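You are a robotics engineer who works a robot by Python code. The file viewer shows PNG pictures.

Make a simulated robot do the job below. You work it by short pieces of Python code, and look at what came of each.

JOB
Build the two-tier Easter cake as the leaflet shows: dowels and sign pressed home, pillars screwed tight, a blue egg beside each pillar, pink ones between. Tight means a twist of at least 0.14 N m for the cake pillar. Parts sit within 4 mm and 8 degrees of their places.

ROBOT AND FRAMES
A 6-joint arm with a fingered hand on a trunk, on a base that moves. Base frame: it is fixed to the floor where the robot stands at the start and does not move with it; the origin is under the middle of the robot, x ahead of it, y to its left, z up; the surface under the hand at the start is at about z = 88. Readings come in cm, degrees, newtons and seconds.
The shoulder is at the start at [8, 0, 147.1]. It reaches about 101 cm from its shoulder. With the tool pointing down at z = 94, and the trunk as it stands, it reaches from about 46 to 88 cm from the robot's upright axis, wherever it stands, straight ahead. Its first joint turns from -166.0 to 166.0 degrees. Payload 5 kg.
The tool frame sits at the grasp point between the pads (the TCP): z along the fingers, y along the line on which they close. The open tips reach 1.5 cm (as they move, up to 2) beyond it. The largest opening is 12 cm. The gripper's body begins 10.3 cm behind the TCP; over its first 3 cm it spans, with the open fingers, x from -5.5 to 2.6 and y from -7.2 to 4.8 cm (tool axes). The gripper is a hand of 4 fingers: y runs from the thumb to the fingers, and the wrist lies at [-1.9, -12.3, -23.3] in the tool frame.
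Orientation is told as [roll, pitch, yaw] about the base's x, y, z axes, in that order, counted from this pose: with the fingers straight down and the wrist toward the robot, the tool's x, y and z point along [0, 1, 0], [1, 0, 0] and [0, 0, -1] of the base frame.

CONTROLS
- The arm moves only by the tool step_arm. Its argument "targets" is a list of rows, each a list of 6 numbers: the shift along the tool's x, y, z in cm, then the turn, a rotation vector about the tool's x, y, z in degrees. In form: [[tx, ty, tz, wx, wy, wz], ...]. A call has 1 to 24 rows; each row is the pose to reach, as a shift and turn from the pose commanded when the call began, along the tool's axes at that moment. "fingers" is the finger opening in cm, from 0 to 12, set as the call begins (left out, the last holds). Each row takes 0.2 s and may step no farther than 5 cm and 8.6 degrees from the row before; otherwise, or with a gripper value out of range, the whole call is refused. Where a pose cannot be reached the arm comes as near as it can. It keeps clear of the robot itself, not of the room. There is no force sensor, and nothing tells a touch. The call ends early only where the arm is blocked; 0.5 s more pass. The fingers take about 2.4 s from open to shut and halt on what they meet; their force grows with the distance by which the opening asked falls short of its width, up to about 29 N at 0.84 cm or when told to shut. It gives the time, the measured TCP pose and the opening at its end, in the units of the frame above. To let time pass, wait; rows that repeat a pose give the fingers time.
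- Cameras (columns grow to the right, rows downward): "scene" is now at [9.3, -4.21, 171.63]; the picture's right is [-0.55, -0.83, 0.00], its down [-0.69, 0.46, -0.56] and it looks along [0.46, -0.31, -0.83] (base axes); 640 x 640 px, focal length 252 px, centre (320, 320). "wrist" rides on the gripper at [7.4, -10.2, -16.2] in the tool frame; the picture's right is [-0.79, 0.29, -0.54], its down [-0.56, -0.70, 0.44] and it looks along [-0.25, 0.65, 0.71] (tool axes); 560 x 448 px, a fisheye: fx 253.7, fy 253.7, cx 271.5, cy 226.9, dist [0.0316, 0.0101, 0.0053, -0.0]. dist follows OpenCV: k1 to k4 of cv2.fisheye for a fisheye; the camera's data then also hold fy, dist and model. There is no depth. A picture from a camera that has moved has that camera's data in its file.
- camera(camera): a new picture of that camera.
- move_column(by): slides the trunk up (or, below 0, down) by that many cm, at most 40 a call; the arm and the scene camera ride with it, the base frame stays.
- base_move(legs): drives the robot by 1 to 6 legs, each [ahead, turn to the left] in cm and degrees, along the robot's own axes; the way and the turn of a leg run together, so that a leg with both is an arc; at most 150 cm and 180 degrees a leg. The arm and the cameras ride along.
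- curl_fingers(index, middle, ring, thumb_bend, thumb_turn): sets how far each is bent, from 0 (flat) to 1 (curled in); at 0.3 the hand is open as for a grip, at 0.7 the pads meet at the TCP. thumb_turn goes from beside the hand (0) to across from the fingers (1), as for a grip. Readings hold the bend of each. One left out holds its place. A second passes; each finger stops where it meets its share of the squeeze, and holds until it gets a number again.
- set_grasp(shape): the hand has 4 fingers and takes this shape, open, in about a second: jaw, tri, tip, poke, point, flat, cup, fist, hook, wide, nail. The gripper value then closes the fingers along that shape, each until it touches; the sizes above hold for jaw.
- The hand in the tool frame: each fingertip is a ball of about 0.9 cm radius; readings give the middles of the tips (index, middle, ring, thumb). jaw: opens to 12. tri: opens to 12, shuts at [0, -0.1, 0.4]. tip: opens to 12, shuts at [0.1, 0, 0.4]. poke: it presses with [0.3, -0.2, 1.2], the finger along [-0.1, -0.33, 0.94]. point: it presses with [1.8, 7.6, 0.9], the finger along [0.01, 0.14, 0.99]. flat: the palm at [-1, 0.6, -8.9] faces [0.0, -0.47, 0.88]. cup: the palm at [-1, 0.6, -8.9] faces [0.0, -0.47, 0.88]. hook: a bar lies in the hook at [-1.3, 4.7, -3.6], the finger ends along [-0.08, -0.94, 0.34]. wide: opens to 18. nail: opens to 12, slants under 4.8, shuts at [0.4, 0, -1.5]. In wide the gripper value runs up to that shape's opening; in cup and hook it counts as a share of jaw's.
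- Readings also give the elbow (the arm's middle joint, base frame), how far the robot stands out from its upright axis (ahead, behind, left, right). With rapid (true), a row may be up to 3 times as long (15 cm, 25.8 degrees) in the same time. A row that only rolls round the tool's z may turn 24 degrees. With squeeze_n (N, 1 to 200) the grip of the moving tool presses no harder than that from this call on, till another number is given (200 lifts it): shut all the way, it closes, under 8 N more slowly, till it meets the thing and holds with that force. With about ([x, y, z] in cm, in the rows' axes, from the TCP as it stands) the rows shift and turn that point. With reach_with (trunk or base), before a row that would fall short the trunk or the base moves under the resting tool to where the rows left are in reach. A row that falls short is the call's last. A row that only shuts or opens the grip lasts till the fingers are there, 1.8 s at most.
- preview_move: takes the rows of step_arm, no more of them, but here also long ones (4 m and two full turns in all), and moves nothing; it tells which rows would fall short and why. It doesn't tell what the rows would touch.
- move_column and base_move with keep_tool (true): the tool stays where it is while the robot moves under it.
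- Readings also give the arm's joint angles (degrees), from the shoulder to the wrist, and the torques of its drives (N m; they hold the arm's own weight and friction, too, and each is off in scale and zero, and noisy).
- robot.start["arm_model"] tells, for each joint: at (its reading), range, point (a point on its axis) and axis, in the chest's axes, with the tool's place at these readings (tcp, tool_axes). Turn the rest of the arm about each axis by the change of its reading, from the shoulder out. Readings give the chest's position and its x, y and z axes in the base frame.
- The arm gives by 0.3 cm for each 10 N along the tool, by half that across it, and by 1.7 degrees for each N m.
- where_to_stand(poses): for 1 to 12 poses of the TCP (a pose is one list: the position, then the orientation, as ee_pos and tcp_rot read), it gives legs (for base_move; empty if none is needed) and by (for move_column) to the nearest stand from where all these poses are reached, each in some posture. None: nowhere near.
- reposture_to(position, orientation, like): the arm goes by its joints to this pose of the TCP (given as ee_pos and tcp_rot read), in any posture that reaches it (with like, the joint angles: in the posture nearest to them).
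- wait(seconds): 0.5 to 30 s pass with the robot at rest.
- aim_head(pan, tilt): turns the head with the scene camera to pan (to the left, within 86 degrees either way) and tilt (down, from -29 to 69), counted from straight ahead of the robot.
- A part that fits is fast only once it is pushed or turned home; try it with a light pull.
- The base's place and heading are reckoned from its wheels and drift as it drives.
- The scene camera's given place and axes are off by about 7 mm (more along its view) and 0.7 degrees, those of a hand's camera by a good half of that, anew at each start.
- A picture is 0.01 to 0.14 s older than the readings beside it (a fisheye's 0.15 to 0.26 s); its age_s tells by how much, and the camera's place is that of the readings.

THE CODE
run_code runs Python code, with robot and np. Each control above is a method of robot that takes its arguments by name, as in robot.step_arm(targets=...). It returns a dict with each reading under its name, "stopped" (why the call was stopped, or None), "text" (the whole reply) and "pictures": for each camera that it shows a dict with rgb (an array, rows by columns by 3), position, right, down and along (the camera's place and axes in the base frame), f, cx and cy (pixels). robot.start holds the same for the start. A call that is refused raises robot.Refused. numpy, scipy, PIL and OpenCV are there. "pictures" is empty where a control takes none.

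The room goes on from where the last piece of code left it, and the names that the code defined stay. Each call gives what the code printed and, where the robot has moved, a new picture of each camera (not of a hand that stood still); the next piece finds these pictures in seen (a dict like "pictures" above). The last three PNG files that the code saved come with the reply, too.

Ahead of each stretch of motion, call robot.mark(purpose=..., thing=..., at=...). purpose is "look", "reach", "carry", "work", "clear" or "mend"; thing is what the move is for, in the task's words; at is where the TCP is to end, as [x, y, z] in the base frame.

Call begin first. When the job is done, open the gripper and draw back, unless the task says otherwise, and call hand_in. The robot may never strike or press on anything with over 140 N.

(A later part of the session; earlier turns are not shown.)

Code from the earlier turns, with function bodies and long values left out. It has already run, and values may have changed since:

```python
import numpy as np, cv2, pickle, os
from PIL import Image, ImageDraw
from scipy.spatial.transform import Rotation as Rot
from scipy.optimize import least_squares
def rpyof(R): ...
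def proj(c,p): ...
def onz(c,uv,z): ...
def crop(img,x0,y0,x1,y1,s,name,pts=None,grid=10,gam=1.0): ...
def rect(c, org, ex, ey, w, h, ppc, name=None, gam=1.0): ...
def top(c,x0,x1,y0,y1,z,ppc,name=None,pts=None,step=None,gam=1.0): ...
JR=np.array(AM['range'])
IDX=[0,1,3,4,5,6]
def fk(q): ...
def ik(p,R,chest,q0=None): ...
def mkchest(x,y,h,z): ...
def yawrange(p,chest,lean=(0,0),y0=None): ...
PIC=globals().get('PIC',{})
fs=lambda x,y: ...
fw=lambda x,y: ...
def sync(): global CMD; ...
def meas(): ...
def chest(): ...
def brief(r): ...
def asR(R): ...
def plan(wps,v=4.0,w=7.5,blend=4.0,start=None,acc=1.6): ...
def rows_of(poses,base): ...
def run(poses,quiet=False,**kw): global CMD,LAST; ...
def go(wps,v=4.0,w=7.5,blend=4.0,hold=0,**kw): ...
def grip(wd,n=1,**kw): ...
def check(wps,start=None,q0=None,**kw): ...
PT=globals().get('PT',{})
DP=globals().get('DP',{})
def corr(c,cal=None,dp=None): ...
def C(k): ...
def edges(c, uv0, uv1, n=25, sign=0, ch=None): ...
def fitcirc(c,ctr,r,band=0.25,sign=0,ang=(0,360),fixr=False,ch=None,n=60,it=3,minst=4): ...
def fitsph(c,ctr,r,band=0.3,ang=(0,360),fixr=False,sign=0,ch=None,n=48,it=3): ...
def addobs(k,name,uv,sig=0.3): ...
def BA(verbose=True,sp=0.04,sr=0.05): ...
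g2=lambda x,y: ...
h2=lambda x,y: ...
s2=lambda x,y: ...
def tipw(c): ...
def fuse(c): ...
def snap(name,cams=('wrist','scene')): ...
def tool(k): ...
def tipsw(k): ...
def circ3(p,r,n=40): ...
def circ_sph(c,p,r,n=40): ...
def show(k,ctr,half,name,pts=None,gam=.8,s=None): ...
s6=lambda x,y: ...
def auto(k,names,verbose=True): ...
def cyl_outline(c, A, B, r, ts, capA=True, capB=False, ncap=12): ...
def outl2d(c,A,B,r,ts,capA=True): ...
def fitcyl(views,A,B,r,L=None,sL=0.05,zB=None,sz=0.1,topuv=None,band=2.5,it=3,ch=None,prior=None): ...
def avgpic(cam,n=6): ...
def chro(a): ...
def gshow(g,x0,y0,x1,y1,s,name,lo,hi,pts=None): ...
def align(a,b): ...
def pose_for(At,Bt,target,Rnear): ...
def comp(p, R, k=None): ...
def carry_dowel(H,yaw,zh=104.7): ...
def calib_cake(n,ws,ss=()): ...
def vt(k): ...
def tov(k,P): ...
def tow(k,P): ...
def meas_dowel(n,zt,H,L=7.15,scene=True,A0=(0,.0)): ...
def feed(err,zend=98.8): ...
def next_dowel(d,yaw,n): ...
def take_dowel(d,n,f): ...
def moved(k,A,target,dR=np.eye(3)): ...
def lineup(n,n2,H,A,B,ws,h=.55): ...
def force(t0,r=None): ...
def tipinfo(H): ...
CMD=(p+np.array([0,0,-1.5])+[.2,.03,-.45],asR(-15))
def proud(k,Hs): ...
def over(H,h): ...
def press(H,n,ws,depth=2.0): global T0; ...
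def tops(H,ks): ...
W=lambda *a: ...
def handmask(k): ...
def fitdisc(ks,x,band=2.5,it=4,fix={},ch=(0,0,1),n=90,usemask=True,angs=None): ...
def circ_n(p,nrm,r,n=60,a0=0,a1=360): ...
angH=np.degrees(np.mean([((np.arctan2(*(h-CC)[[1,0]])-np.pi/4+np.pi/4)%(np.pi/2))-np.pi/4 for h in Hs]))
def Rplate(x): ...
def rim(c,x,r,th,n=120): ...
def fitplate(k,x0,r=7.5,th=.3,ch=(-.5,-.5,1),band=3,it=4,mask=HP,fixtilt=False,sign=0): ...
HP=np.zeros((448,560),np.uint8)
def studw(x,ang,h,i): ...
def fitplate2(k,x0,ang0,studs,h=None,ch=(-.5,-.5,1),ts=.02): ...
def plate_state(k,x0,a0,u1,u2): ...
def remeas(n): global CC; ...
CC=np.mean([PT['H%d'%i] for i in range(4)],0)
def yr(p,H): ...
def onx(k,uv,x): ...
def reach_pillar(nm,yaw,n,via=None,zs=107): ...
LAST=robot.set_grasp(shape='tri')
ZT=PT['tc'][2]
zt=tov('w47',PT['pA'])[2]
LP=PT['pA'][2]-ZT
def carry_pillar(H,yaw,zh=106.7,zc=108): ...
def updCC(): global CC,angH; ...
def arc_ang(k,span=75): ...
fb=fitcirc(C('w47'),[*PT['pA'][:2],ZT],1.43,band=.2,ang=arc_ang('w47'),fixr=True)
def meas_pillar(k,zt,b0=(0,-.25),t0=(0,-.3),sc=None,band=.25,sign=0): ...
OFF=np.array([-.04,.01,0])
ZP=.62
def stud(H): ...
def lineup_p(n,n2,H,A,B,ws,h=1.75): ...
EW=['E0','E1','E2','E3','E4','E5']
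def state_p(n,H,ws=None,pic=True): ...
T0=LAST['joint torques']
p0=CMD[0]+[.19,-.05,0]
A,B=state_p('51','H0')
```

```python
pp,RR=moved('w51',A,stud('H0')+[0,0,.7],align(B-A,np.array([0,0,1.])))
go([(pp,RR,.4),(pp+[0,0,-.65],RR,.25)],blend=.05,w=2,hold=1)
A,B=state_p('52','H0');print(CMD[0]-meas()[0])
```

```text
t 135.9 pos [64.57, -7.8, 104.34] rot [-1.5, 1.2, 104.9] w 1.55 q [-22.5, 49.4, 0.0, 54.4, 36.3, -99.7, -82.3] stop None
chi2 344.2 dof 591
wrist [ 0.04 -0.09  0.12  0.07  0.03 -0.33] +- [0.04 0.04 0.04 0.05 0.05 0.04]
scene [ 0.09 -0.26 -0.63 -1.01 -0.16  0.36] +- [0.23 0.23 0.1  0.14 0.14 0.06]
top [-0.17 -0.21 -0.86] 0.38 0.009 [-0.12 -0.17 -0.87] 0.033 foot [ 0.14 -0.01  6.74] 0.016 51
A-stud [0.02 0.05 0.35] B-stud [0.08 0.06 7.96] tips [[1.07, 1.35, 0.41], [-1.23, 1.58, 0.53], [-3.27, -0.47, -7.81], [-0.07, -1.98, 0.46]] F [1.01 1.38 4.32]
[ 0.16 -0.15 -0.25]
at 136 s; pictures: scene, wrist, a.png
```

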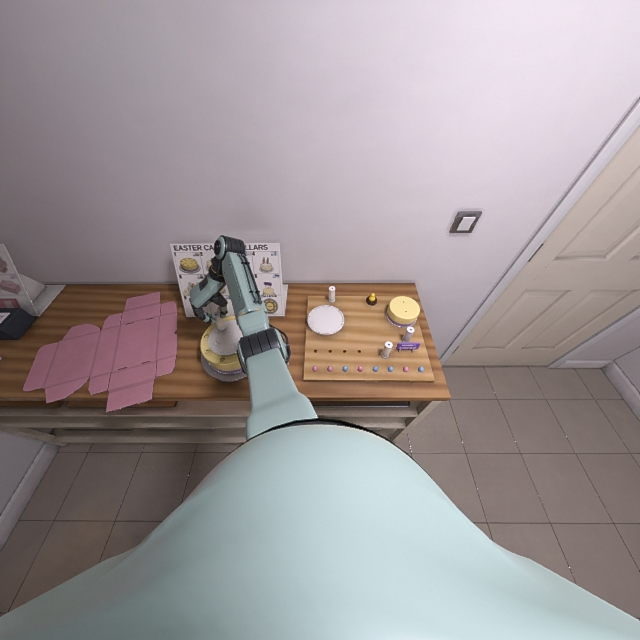

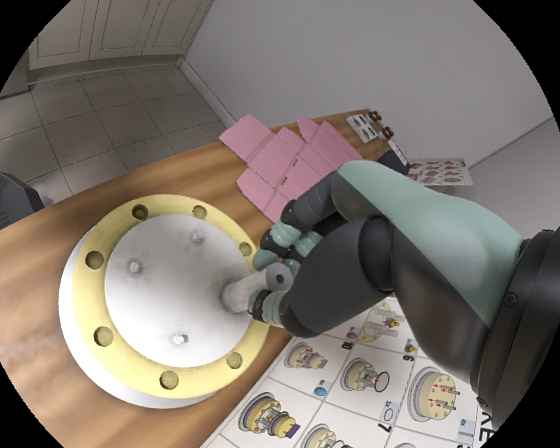

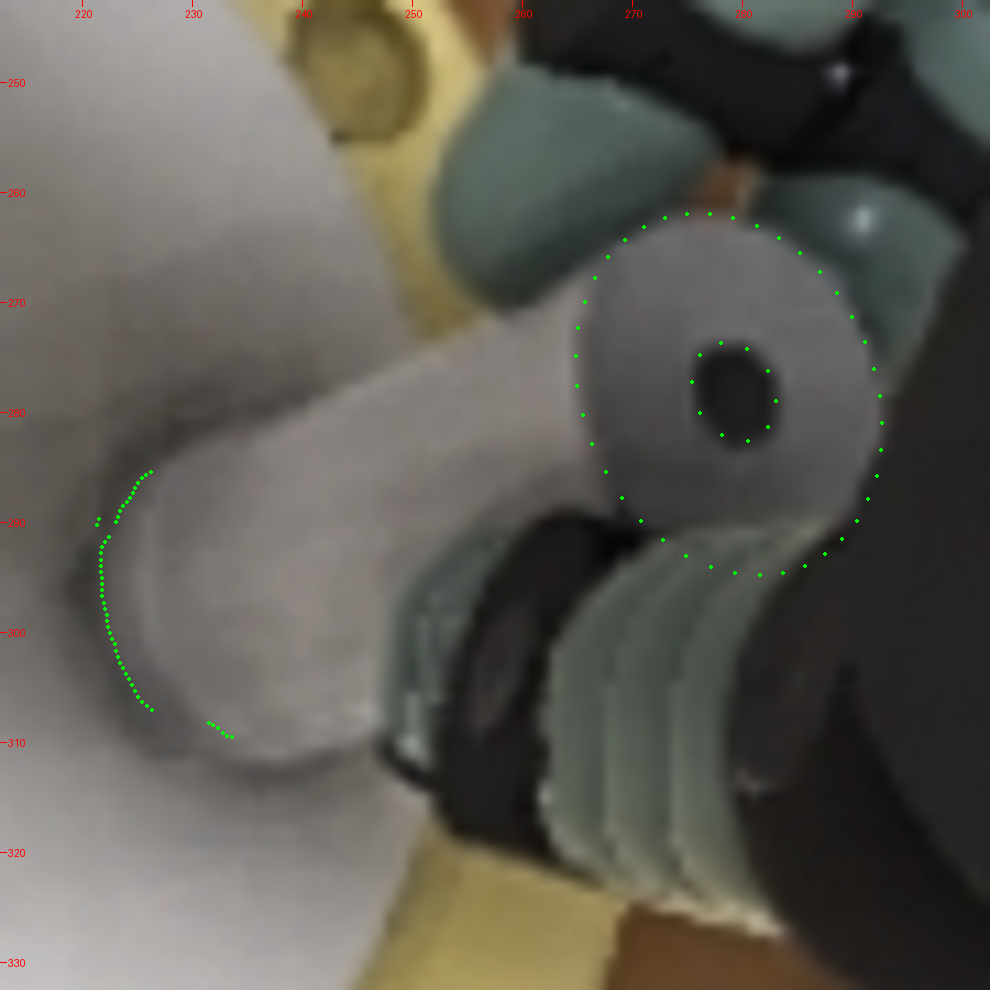

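```python
def rz(d): return Rot.from_euler('z',d,degrees=True).as_matrix()
def turn_poses(axis,deg,dz=0,step=8.0,lag=None,tp=None):
    # turn about the vertical through axis; lag = commanded minus true place, kept in the base frame
    p0=CMD[0]-lag;R0_=CMD[1];a=np.array([axis[0],axis[1],p0[2]])
    D=abs(deg);s=np.linspace(0,D,400);v=np.minimum(step,np.sqrt(np.minimum(s,D-s)*2*3.2+1.5))
    T=np.r_[0,np.cumsum(np.diff(s)/(.5*(v[1:]+v[:-1])))];N=max(1,int(np.ceil(T[-1])));th=np.interp(np.linspace(0,T[-1],N+1)[1:],T,s)*np.sign(deg)
    return [(a+rz(t)@(p0-a)+lag+[0,0,dz*t/deg],rz(t)@R0_) for t in th]
def visE(k):
    c=C(k);hm=HPT;out=[]
    for i in range(8):
        p=PT['E%d'%i];uv=proj(c,circ3(p,1.25,12))
        if (uv.min()<4)or uv[:,0].max()>555 or uv[:,1].max()>443: continue
        if hm[uv[:,1].astype(int),uv[:,0].astype(int)].any(): continue
        ok=True
        for q in PILL:
            d=p-c['position']
            for z in np.arange(97.2,105.6,.4):
                w=c['position']+d*(z-c['position'][2])/d[2]
                if np.linalg.norm((w-PT[q])[:2])<2.5: ok=False
        if ok: out.append('E%d'%i)
    return out
HPT=np.zeros((448,560),np.uint8);cv2.fillPoly(HPT,[np.array([(248,262),(268,228),(295,192),(345,155),(559,200),(559,447),(480,400),(400,300),(345,335),(305,348),(250,330),(243,305)])],1)
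PILL=['H0']
def localcam(k):
    # camera pose from the egg hollows alone; prints how far that is from the arm's readings
    c0=corr(PIC[k]);DP.pop(k,None);ob=[]
    for n in visE(k):
        f=fitcirc(c0,PT[n],.86,band=.4,sign=1,it=5)
        if f['mad']<.03 and f['n']>40 and abs(f['r']-.86)<.05: ob.append((PT[n],f['uv'],f['c']))
    X=np.array([o[0] for o in ob]);U=np.array([o[1] for o in ob]);Q=np.array([o[2] for o in ob])
    s=least_squares(lambda d:np.r_[((proj(corr(PIC[k],dp=d),X)-U)/.15).ravel(),d[:3]/.08,d[3:]/.07],np.zeros(6));DP[k]=s.x
    a=(X-X.mean(0))[:,:2];b=(Q-Q.mean(0))[:,:2];rot=np.degrees(np.arctan2((a[:,0]*b[:,1]-a[:,1]*b[:,0]).sum(),(a*b).sum()))
    print(k,'hollows',len(ob),'cake shift',(Q-X).mean(0)[:2],'turn %.2f'%rot,'rms %.2f'%(np.sqrt(np.mean(s.fun[:-6]**2))*.15))
def topheight(k,H,z0=7.8,pic=True):
    # height of the pillar's top over the plate, taking it to stand on the stud's axis
    c=C(k);ft=fitcirc(c,stud(H)+[0,0,z0],.37,band=.25,sign=1,it=5,minst=1.5)
    s=least_squares(lambda h:proj(c,stud(H)+[0,0,h[0]])-ft['uv'],[z0])
    zb=tow(k,[0,0,zt])[2]-stud(H)[2]
    print('  gap by sight %.2f'%(s.x[0]-LP),'side px',s.fun,'r %.2f'%ft['r'],'| gap by hand %.2f'%(zb-LP),'top vt',tov(k,onz(c,ft['uv'],tow(k,[0,0,zt])[2])),'tips',LAST['fingertips'][:2]+LAST['fingertips'][3:],'tq',LAST['joint torques'][4:])
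    if pic: show(k,(258,288),45,'a.png',pts=[circ3(stud(H),1.43,20),circ3(stud(H)+[0,0,s.x[0]],1.32,20)],gam=1.1)
def look(n,H,**kw):
    snap(n,('wrist',));localcam('w'+n);topheight('w'+n,H,**kw)
localcam('w52');topheight('w52','H0')
LAG=CMD[0]-tool('w52')[0];print(LAG)
robot.mark(purpose="work",thing="pillar (screw tight)",at=list(CMD[0]))
run(turn_poses(stud('H0'),-60,-.03,lag=LAG))
look('53','H0')
```

```text
w52 hollows 6 cake shift [-0.03  0.01] turn 0.00 rms 0.13
  gap by sight 0.46 side px [-0.41 -0.91] r 0.38 | gap by hand 0.35 top vt [-0.18 -0.2  -0.86] tips [[1.07, 1.35, 0.41], [-1.23, 1.58, 0.53], [-0.07, -1.98, 0.46]] tq [0.57, -0.31, -0.02]
[ 0.15 -0.13 -0.25]
t 138.3 pos [64.69, -7.84, 104.13] rot [-1.3, 1.2, 45.2] w 1.8 q [-27.2, 32.6, 0.0, 86.2, 13.4, -85.4, -22.5] stop None
w53 hollows 6 cake shift [-0.1   0.05] turn -0.80 rms 0.26
  gap by sight 0.54 side px [-0.61 -1.34] r 0.38 | gap by hand 0.24 top vt [-0.21 -0.18 -0.86] tips [[1.2, 1.3, 0.37], [-1.11, 1.44, 0.43], [0.03, -2.05, 0.32]] tq [-0.11, 0.54, -0.11]
at 138 s; pictures: scene, wrist, a.png
```

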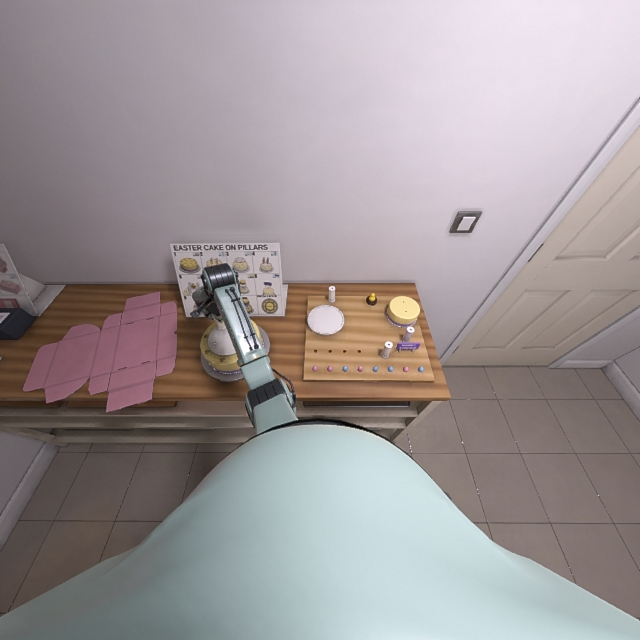

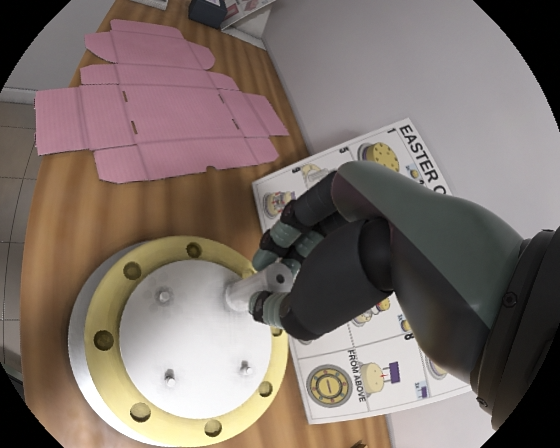

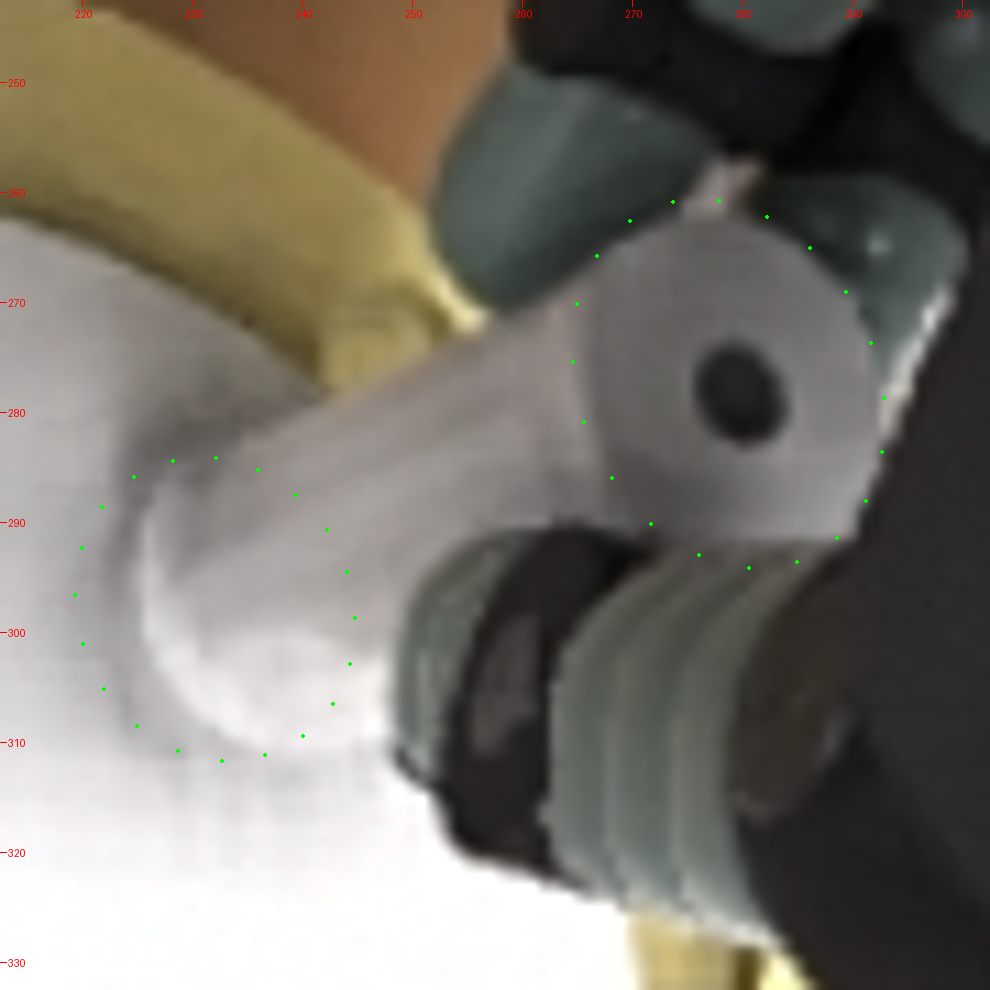

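```python
k='w53';c0=corr(PIC[k])
pts=[]
for n in visE(k):
    f=fitcirc(c0,PT[n],.86,band=.4,sign=1,it=5);print(n,f['c']-PT[n],'%.2f %.3f'%(f['r'],f['mad']),f['n']);pts.append(f['e'])
crop(c0,60,225,300,448,5,'a.png',pts=np.concatenate(pts+[proj(c0,circ3([*PT['H%d'%i][:2],98.6],.3,8)) for i in(1,2,3)]))
# fixed things: leaflet corners against an earlier picture
def flow(k1,k2,P,z,half=3,ppc=20):
    out=[]
    for p in P:
        a=[cv2.cvtColor(rect(corr(PIC[k]),[p[0]+half,p[1]+half,z],[0,-1,0],[-1,0,0],2*half,2*half,ppc),cv2.COLOR_RGB2GRAY).astype(np.float32) for k in(k1,k2)]
        a=[x-cv2.GaussianBlur(x,(0,0),12) for x in a]
        (dx,dy),resp=cv2.phaseCorrelate(cv2.GaussianBlur(a[0],(0,0),2),cv2.GaussianBlur(a[1],(0,0),2),cv2.createHanningWindow(a[0].shape,cv2.CV_32F));out.append((-dy/ppc,-dx/ppc,resp))
    return np.array(out)
top(corr(PIC['w52']),45,100,-35,45,88.05,12,'b.png');top(corr(PIC['w53']),45,100,-35,45,88.05,12,'c.png')
```

```text
E1 [-0.22 -0.04  0.  ] 0.85 0.010 60
E2 [-0.21  0.03  0.  ] 0.85 0.009 60
E3 [-0.14  0.12  0.  ] 0.86 0.010 58
E4 [-0.04  0.14  0.  ] 0.86 0.009 60
E5 [0.   0.09 0.  ] 0.86 0.015 58
E6 [ 0.02 -0.01  0.  ] 0.86 0.026 60
at 138 s; pictures: a.png, b.png, c.png
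```

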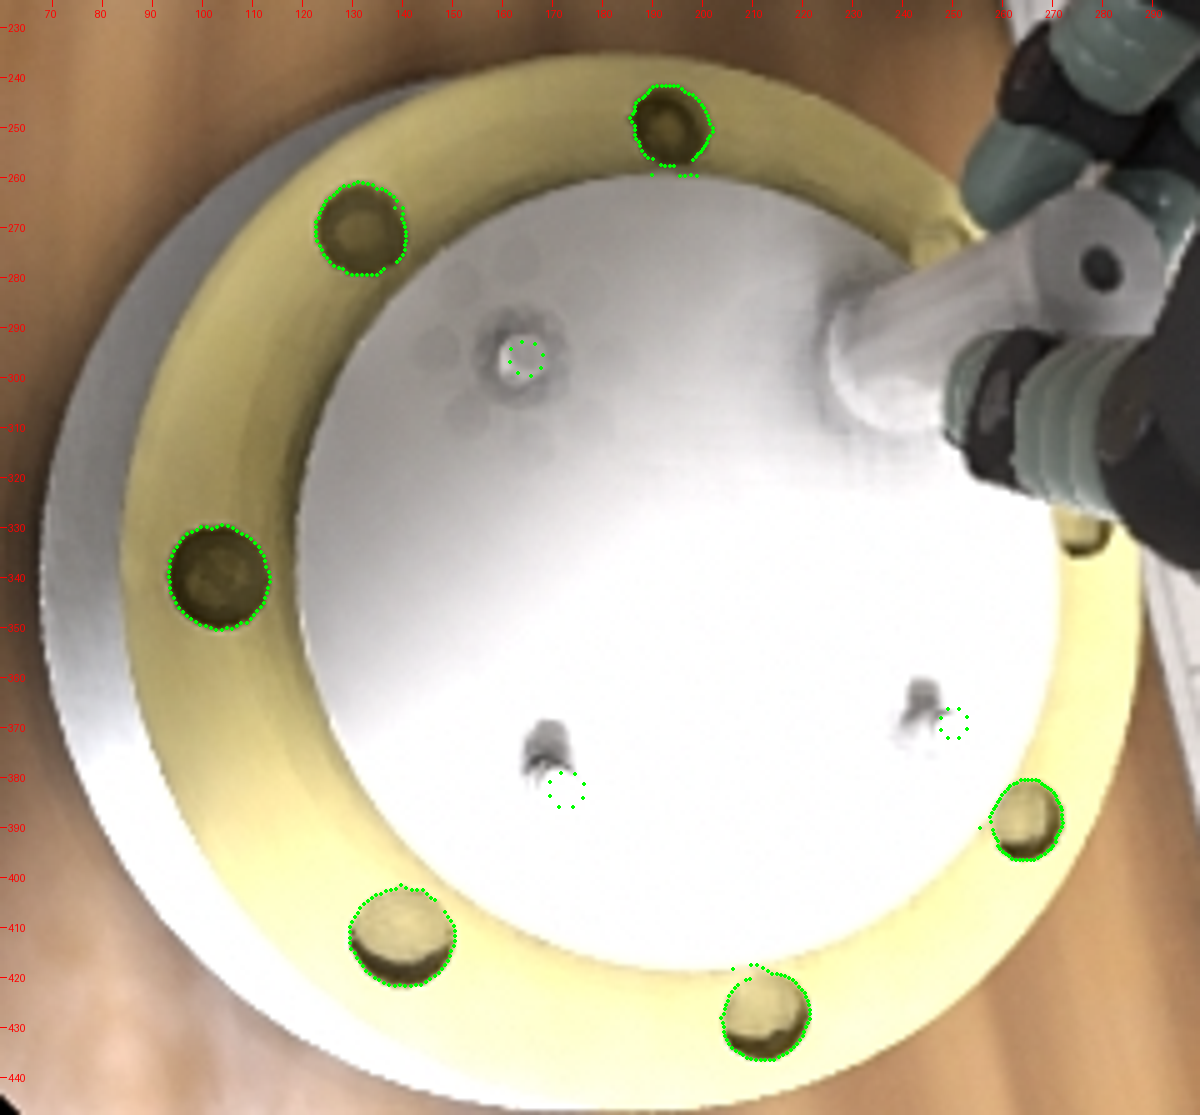

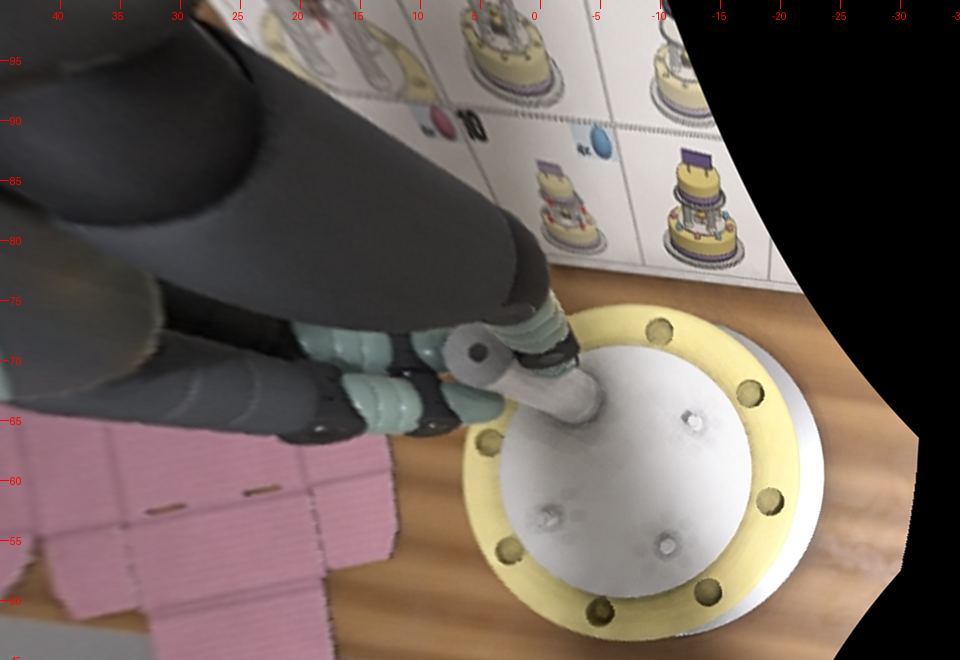

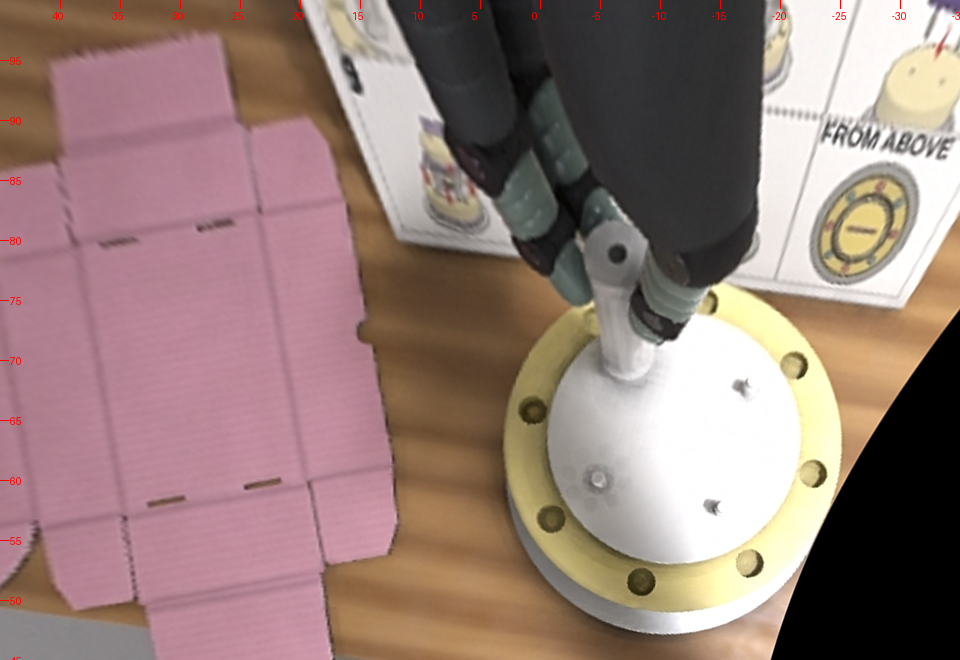

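```python
CAKE=['H%d'%i for i in range(4)]+['E%d'%i for i in range(8)]
updCC();CC0=CC.copy();ANG0=angH
REL={n:PT[n]-CC0 for n in CAKE}
print({n:(round(np.linalg.norm(REL[n][:2]),2),round(np.degrees(np.arctan2(REL[n][1],REL[n][0])),1)) for n in CAKE})
CP=np.array([0,0,0.])  # cake shift x, y and turn since the plate was set
def setcake(cp):
    global CC,CP
    CP=np.array(cp,float);CC=CC0+[cp[0],cp[1],0]
    for n in CAKE: PT[n]=CC+rz(cp[2])@REL[n]
def stud(H): return PT[H]+OFF+[0,0,ZP]
def localcam(k,names=None,band=.45):
    c0=corr(PIC[k]);DP.pop(k,None);ob=[]
    for n in names or visE(k):
        f=fitcirc(c0,PT[n],.86,band=band,sign=1,it=5)
        if f['mad']<.03 and f['n']>40 and abs(f['r']-.86)<.05: ob.append((REL[n],f['uv']))
    X=np.array([o[0] for o in ob]);U=np.array([o[1] for o in ob]);old=CP.copy()
    def res(d):
        W=CC0+[d[6],d[7],0]+X@rz(d[8]).T
        return np.r_[((proj(corr(PIC[k],dp=d[:6]),W)-U)/.15).ravel(),d[:3]/.06,d[3:6]/.07,(d[6:]-old)/[.3,.3,3]]
    s=least_squares(res,np.r_[np.zeros(6),CP]);DP[k]=s.x[:6];setcake(s.x[6:])
    print(k,'hollows',len(ob),'cake pose',CP,'change',CP-old,'rms %.2f'%(np.sqrt(np.mean(s.fun[:-9]**2))*.15),'dz %.2f'%s.x[2])
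localcam('w53');topheight('w53','H0',pic=False)
def lagof(k): return CMD[0]-tool(k)[0]
print(lagof('w53'),LAG)
run(turn_poses(stud('H0'),-60,-.08,lag=LAG))
look('54','H0');print(lagof('w54'))
```

```text
{'H0': (np.float64(5.12), np.float64(32.9)), 'H1': (np.float64(5.1), np.float64(-56.9)), 'H2': (np.float64(5.11), np.float64(-147.1)), 'H3': (np.float64(5.1), np.float64(123.2)), 'E0': (np.float64(8.78), np.float64(-11.8)), 'E1': (np.float64(8.78), np.float64(-56.9)), 'E2': (np.float64(8.77), np.float64(-102.0)), 'E3': (np.float64(8.8), np.float64(-147.0)), 'E4': (np.float64(8.81), np.float64(168.1)), 'E5': (np.float64(8.8), np.float64(123.1)), 'E6': (np.float64(8.8), np.float64(78.1)), 'E7': (np.float64(8.83), np.float64(33.1))}
w53 hollows 6 cake pose [-0.07  0.01 -0.79] change [-0.07  0.01 -0.79] rms 0.14 dz 0.01
  gap by sight 0.53 side px [-0.52 -1.15] r 0.38 | gap by hand 0.24 top vt [-0.21 -0.18 -0.86] tips [[1.2, 1.3, 0.37], [-1.11, 1.44, 0.43], [0.03, -2.05, 0.32]] tq [-0.11, 0.54, -0.11]
[ 0.07 -0.09 -0.17] [ 0.15 -0.13 -0.25]
t 140.5 pos [64.75, -7.89, 104.17] rot [-1.2, 1.0, -14.7] w 1.81 q [-39.0, 33.7, 0.0, 84.0, -26.0, -91.7, 39.4] stop None
w54 hollows 6 cake pose [-0.09  0.09 -0.81] change [-0.03  0.08 -0.02] rms 0.10 dz -0.02
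  gap by sight 0.60 side px [0.04 0.09] r 0.38 | gap by hand 0.22 top vt [-0.18 -0.15 -0.86] tips [[1.2, 1.3, 0.37], [-1.11, 1.44, 0.43], [0.09, -1.96, 0.32]] tq [-0.5, 0.55, 0.01]
[ 0.08 -0.11 -0.23]
at 141 s; pictures: scene, wrist, a.png
```

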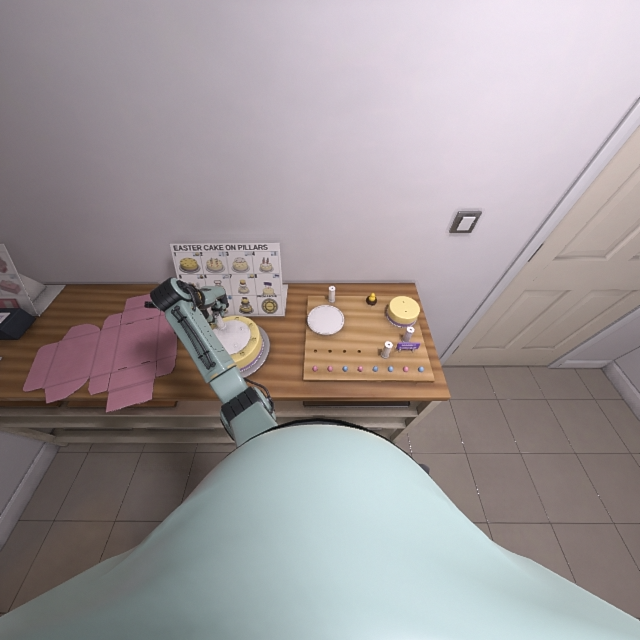

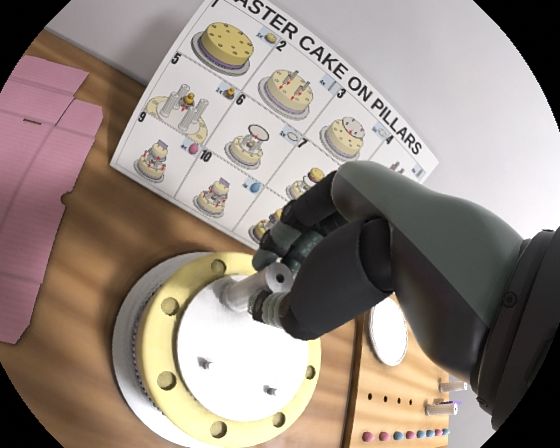

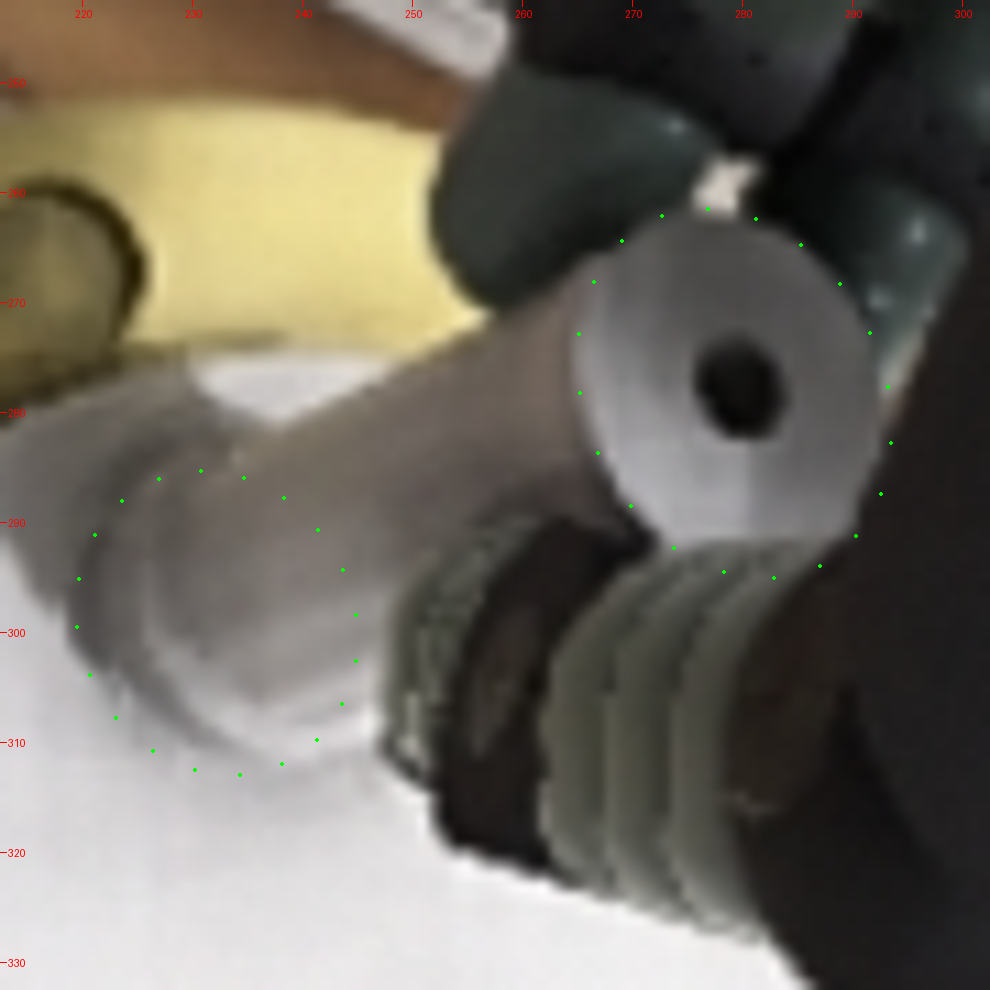

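```python
ps=turn_poses(stud('H0'),-65,-.03,lag=LAG)
def chk(ps):
    q=np.array(LAST['joint angles']);w=0;mj=0;mar=99
    for p_,R_ in ps:
        q2,e,_=ik(p_,R_,chest(),q);w=max(w,e);mj=max(mj,np.abs(q2-q).max());q=q2;mar=min(mar,np.minimum(q-JR[:,0],JR[:,1]-q)[IDX].min())
    print('rows',len(ps),'err %.2f step %.0f margin %.0f'%(w,mj,mar),np.round(q));return w<.05 and mar>2
assert chk(ps);run(ps)
look('55','H0',pic=False)
grip(3.6,n=1)
look('56','H0');print(lagof('w56'))
```

```text
rows 10 err 0.00 step 9 margin 4 [ -42.   56.    0.   41.  -34. -111.  106.]
t 142.8 pos [64.8, -8.06, 104.24] rot [-1.0, 1.2, -80.0] w 1.81 q [-42.2, 55.3, 0.0, 42.3, -34.2, -111.4, 105.8] stop None
w55 hollows 5 cake pose [-0.08  0.08 -2.26] change [ 0.01 -0.01 -1.45] rms 0.21 dz -0.01
  gap by sight 0.50 side px [0.12 0.27] r 0.38 | gap by hand 0.20 top vt [-0.16 -0.14 -0.86] tips [[1.2, 1.3, 0.37], [-1.11, 1.44, 0.43], [0.09, -1.96, 0.32]] tq [-0.46, -0.76, -0.18]
t 144.2 pos [64.6, -7.87, 103.81] rot [-1.6, 1.3, -79.9] w 3.73 q [-42.1, 55.3, 0.0, 41.8, -33.9, -111.3, 105.8] stop None
w56 hollows 5 cake pose [-0.02  0.05 -0.04] change [ 0.07 -0.03  2.22] rms 0.15 dz 0.00
  gap by sight 0.46 side px [0.43 0.96] r 0.37 | gap by hand -0.15 top vt [-0.2   0.1  -0.86] tips [[1.05, 2.77, 0.4], [-1.04, 2.68, 0.46], [0.04, -2.82, 0.36]] tq [-1.06, -0.35, 0.02]
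[ 0.18 -0.11  0.11]
at 144 s; pictures: scene, wrist, a.png
```

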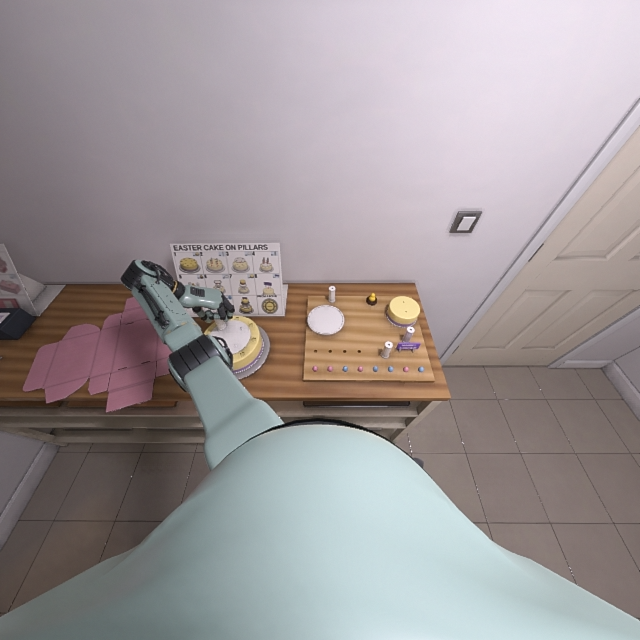

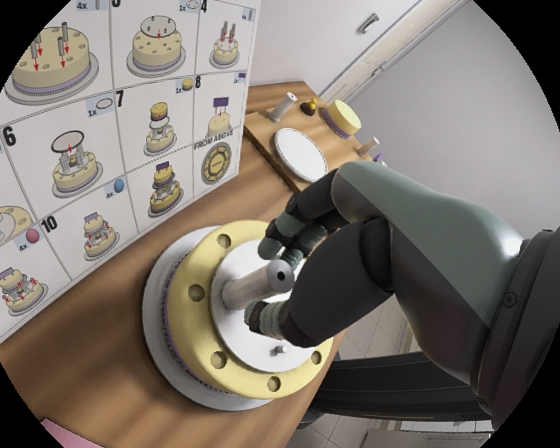

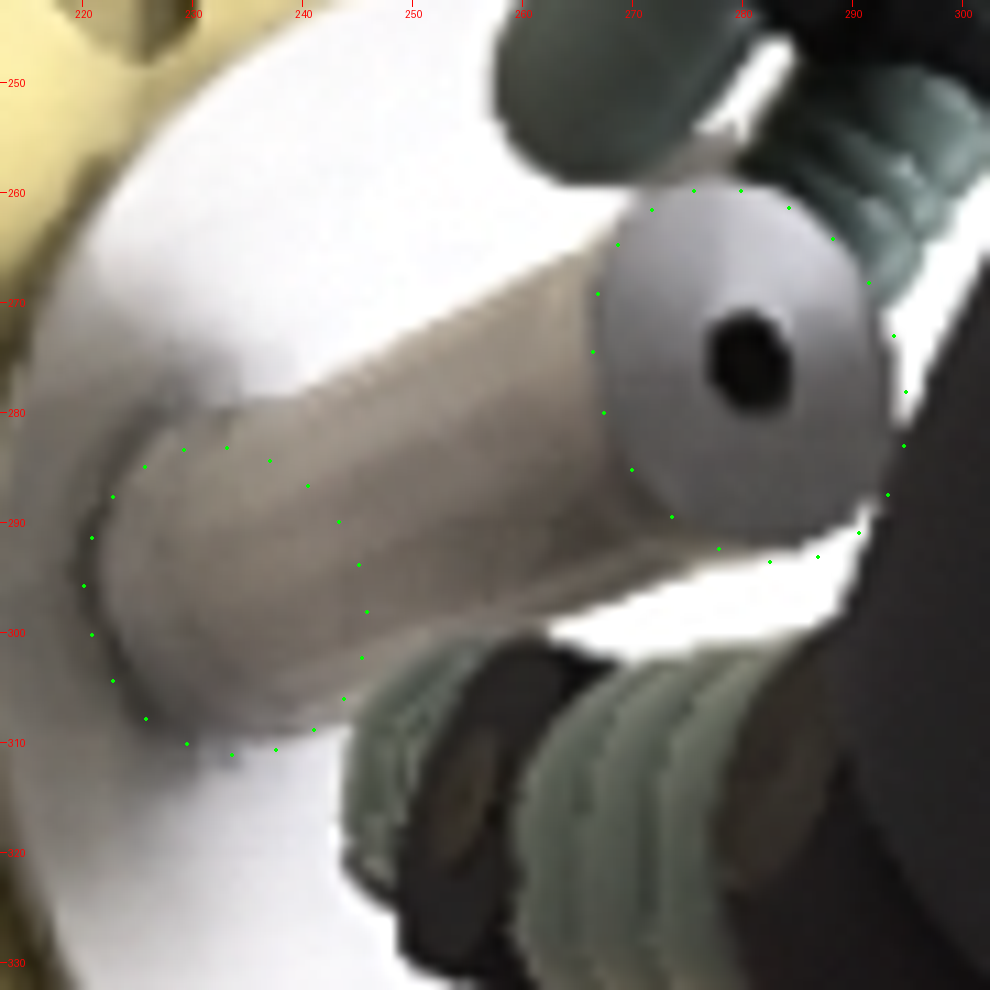

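```python
cpn=CP.copy();setcake([0,0,0])
k='w47';c=C(k)
for n in('E1','E2','E3'):
    f=fitcirc(c,PT[n],.86,band=.4,sign=1,it=5);print(n,f['uv']-proj(c,PT[n]),f['r'],f['mad'])
crop(c,105,0,215,45,11,'a.png',pts=np.concatenate([proj(c,circ3(CC+[0,0,.62],7.5,50)),proj(c,[PT['H%d'%i]+[0,0,2] for i in range(4)])]+[proj(c,circ3(PT[n],.86,10)) for n in('E1','E2','E3')]))
ims=[]
for k in('w55','w56'):
    c0=corr(PIC[k]);pts=[]
    for n in visE(k):
        f=fitcirc(c0,PT[n],.86,band=.5,sign=1,it=5);print(k,n,f['c']-PT[n],'%.2f %.3f'%(f['r'],f['mad']),f['n'])
    ims.append(np.array(crop(c0,135,215,345,415,3,None,pts=np.concatenate([proj(c0,circ3(PT['E%d'%i],.86,12)) for i in range(8)]))))
Image.fromarray(np.hstack(ims)).save('b.png')
setcake(cpn)
```

```text
E1 [-0.19  0.16] 0.828999571832779 0.03295830437176683
E2 [0.06 0.18] 0.8363051219172207 0.03261598921285491
E3 [0.42 0.15] 0.8529153347107505 0.03815685589289697
w55 E0 [-0.08 -0.29  0.  ] 0.85 0.014 60
w55 E4 [0.11 0.45 0.  ] 0.85 0.012 57
w55 E5 [0.27 0.28 0.  ] 0.86 0.009 56
w55 E6 [0.29 0.02 0.  ] 0.86 0.010 60
w55 E7 [ 0.12 -0.24  0.  ] 0.86 0.013 60
w56 E0 [0.04 0.02 0.  ] 0.85 0.019 58
w56 E4 [0.04 0.07 0.  ] 0.85 0.020 60
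w56 E5 [0.04 0.06 0.  ] 0.86 0.010 58
w56 E6 [0.01 0.05 0.  ] 0.86 0.009 60
w56 E7 [-0.02  0.03  0.  ] 0.87 0.011 60
at 144 s; pictures: a.png, b.png
```

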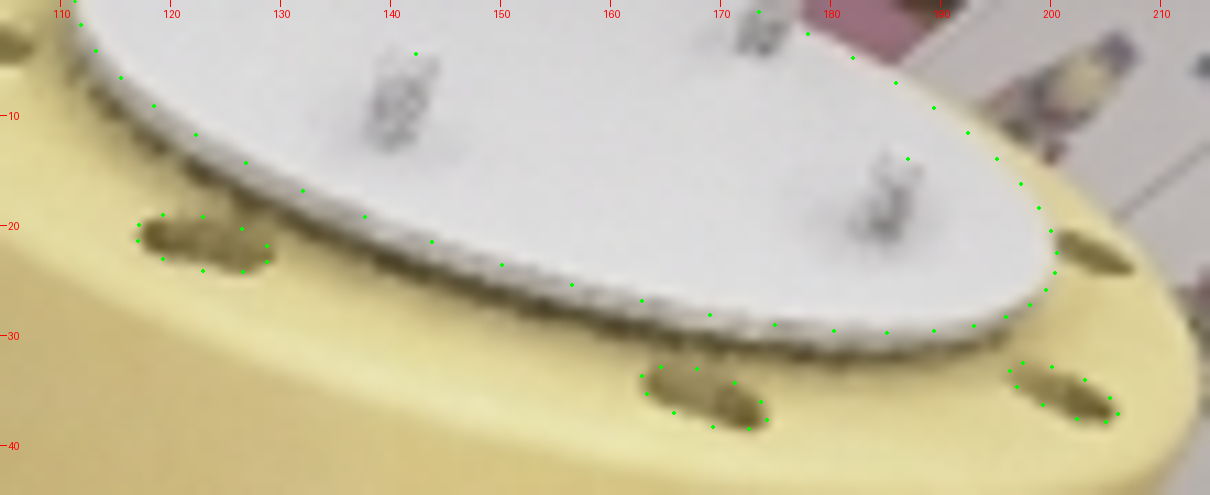

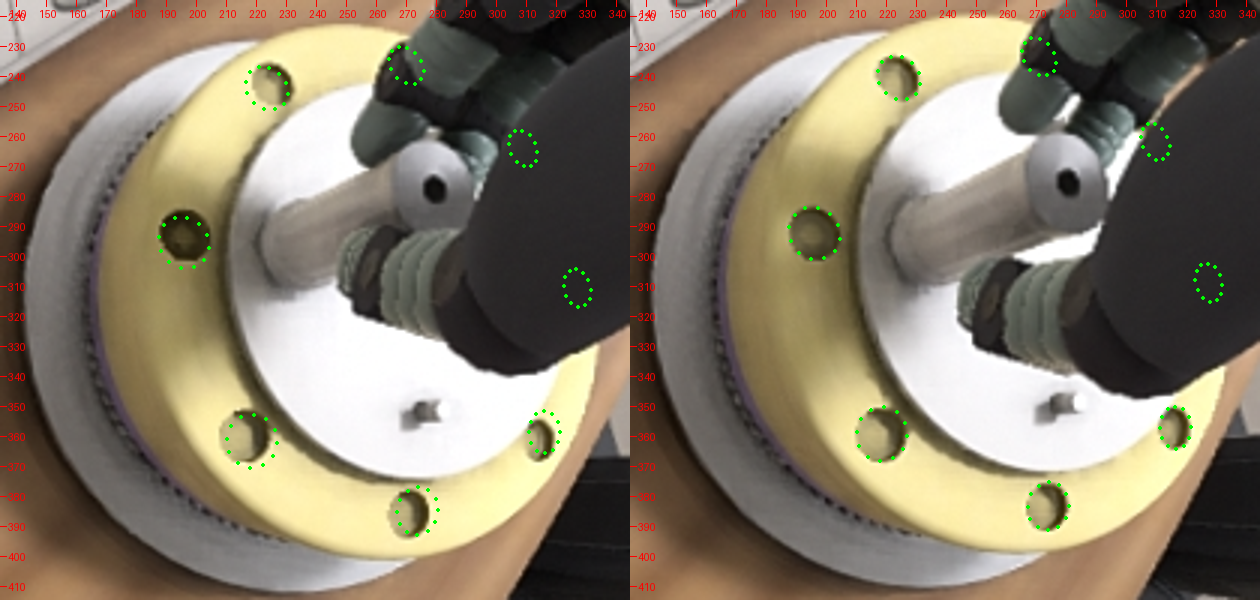

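```python
ZP=.72
DV=tool('w56')[1].T@(vt('w56')[0]-tool('w56')[0]);print(DV)
FREE=np.array([.1,-.04,.12])   # usual command minus true place in free air
def grip_pose(H,yaw,gap,ax=(-.1,-.2)):
    R=asR(yaw);return stud(H)+[0,0,LP+gap]-R@(DV+np.array([ax[0],ax[1],zt]))+FREE,R
def ease(D,step,acc):
    s=np.linspace(0,D,400);v=np.minimum(step,np.sqrt(np.minimum(s,D-s)*2*acc+1.5))
    T=np.r_[0,np.cumsum(np.diff(s)/(.5*(v[1:]+v[:-1])))];N=max(1,int(np.ceil(T[-1])));return np.interp(np.linspace(0,T[-1],N+1)[1:],T,s)/D
def sweep(H,y1,gap,step=8,acc=3.2,gap0=None,off=np.zeros(3)):
    y0=rpyof(CMD[1])[2];out=[];g0=gap if gap0 is None else gap0
    pa,Ra=grip_pose(H,y0,g0);dp=CMD[0]-pa-off;dr=Rot.from_matrix(Ra.T@CMD[1]).as_rotvec()
    for u in ease(abs(y1-y0),step,acc):
        p_,R_=grip_pose(H,y0+(y1-y0)*u,g0+(gap-g0)*u);w=max(0,1-u*3)
        out.append((p_+off+dp*w,R_@Rot.from_rotvec(dr*w).as_matrix()))
    return out
setcake([0,0.02,0])
ps=sweep('H0',115,.35,step=15,acc=6)
assert chk(ps);run(ps+ps[-1:],rapid=True)
look('57','H0');print(lagof('w57'))
```

```text
[-0.02  0.19  0.  ]
rows 16 err 0.00 step 15 margin 4 [ -22.   56.    0.   42.   37. -102.  -93.]
t 147.8 pos [64.51, -7.87, 104.47] rot [-0.1, 0.0, 115.0] w 3.72 q [-22.5, 55.4, 0.0, 42.3, 37.3, -101.7, -93.0] stop None
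w57 hollows 6 cake pose [ 0.03 -0.1  -0.03] change [ 0.03 -0.12 -0.03] rms 0.07 dz -0.08
  gap by sight 0.26 side px [-0.17 -0.33] r 0.37 | gap by hand 0.31 top vt [-0.09 -0.43 -0.86] tips [[1.05, 2.77, 0.4], [-1.04, 2.68, 0.46], [0.04, -2.82, 0.36]] tq [1.22, -0.3, 0.11]
[ 0.13 -0.09  0.16]
at 148 s; pictures: scene, wrist, a.png
```

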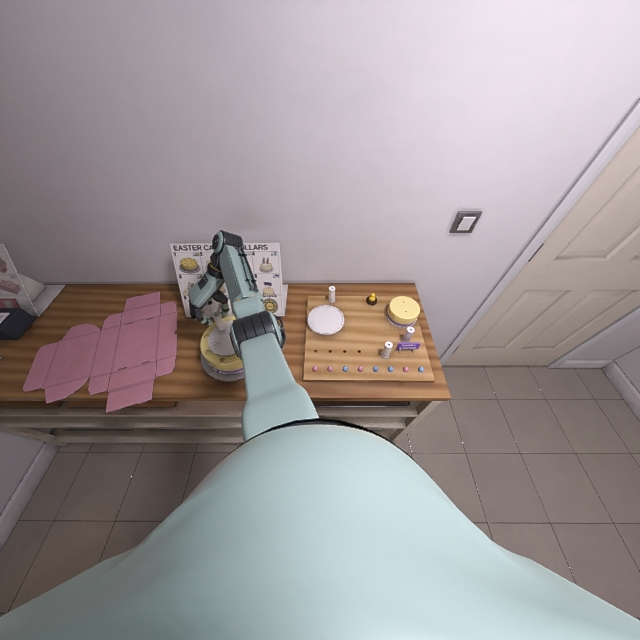

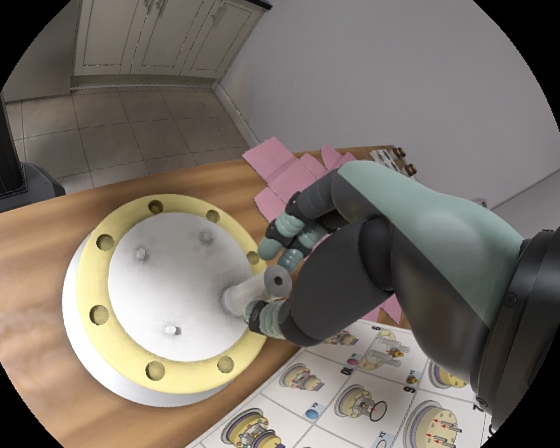

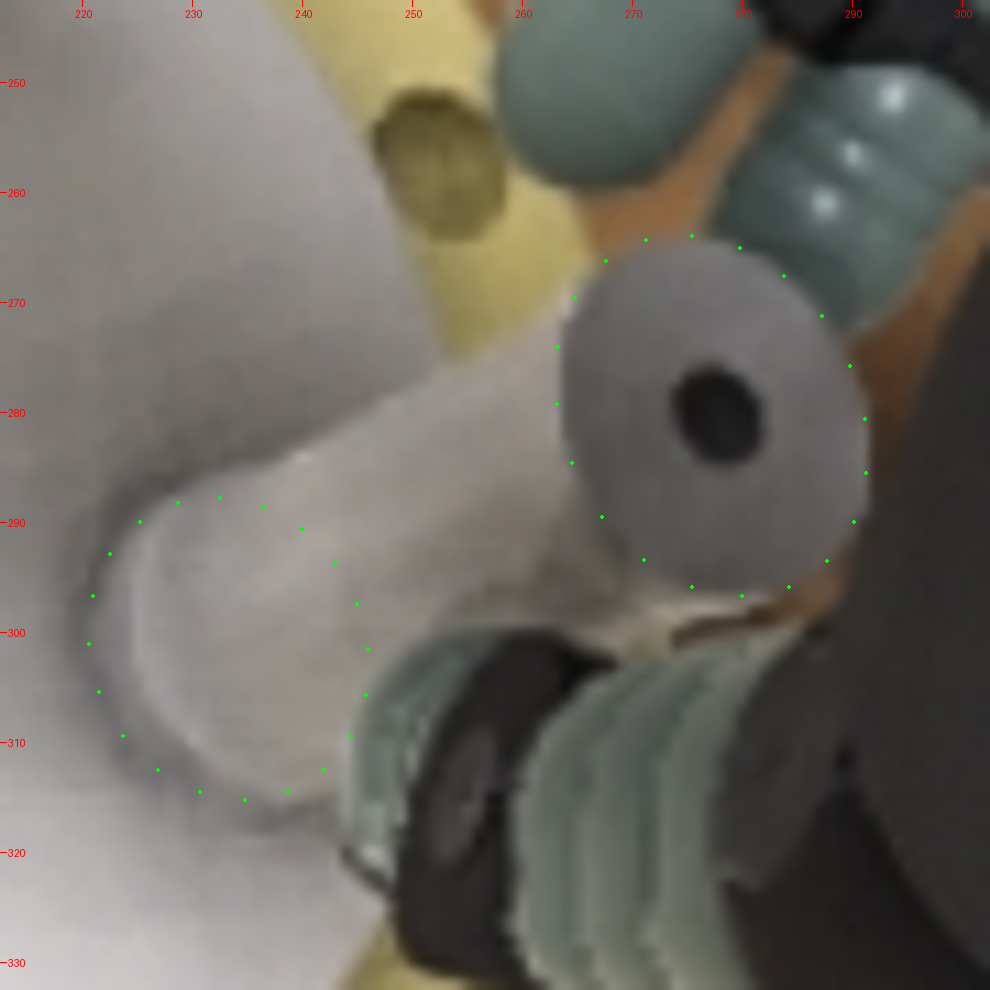

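```python
def stroke(H,n,y1,gap0,gap1,sq=8,pre=.2,split=True):
    grip(0,squeeze_n=sq,quiet=True)
    y0=rpyof(CMD[1])[2];ym=(y0+y1)/2
    if split:
        ps=sweep(H,ym,(gap0+gap1)/2-pre,gap0=gap0-pre);assert chk(ps);run(ps,quiet=True);look(n+'m',H,pic=False)
        assert abs(CP[2])<6
    ps=sweep(H,y1,gap1-pre,gap0=((gap0+gap1)/2 if split else gap0)-pre);assert chk(ps);run(ps)
    print(LAST['fingertips'])
    grip(3.6,n=1,quiet=True);look(n,H)
stroke('H0','58',-80,.31,.22)
```

```text
rows 14 err 0.00 step 8 margin 14 [-32.  30.   0.  91.  -5. -84.   7.]
w58m hollows 5 cake pose [-0.05  0.07 -0.15] change [-0.08  0.17 -0.12] rms 0.04 dz -0.02
  gap by sight 0.33 side px [-0.63 -1.2 ] r 0.37 | gap by hand 0.29 top vt [-0.12 -0.29 -0.87] tips [[1.14, 1.42, 0.54], [-1.06, 1.59, 0.53], [0.09, -1.86, 0.33]] tq [-0.09, 0.58, -0.12]
rows 14 err 0.00 step 9 margin 4 [ -43.   55.    0.   42.  -36. -111.  107.]
t 155.7 pos [64.73, -7.68, 104.24] rot [0.0, 0.1, -80.2] w 1.65 q [-42.9, 55.1, 0.0, 42.4, -35.7, -111.4, 106.7] stop None
[[1.15, 1.31, 0.4], [-1.2, 1.51, 0.36], [-3.32, -0.49, -7.8], [-0.08, -2.18, 0.32]]
w58 hollows 5 cake pose [-0.02  0.08 -0.21] change [ 0.02  0.01 -0.07] rms 0.12 dz 0.00
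  gap by sight 0.25 side px [-0.34 -0.64] r 0.37 | gap by hand -0.02 top vt [-0.12  0.01 -0.86] tips [[1.11, 2.79, 0.55], [-1.18, 2.83, 0.53], [0.07, -2.86, 0.36]] tq [-1.15, -0.38, -0.03]
at 157 s; pictures: scene, wrist, a.png
```

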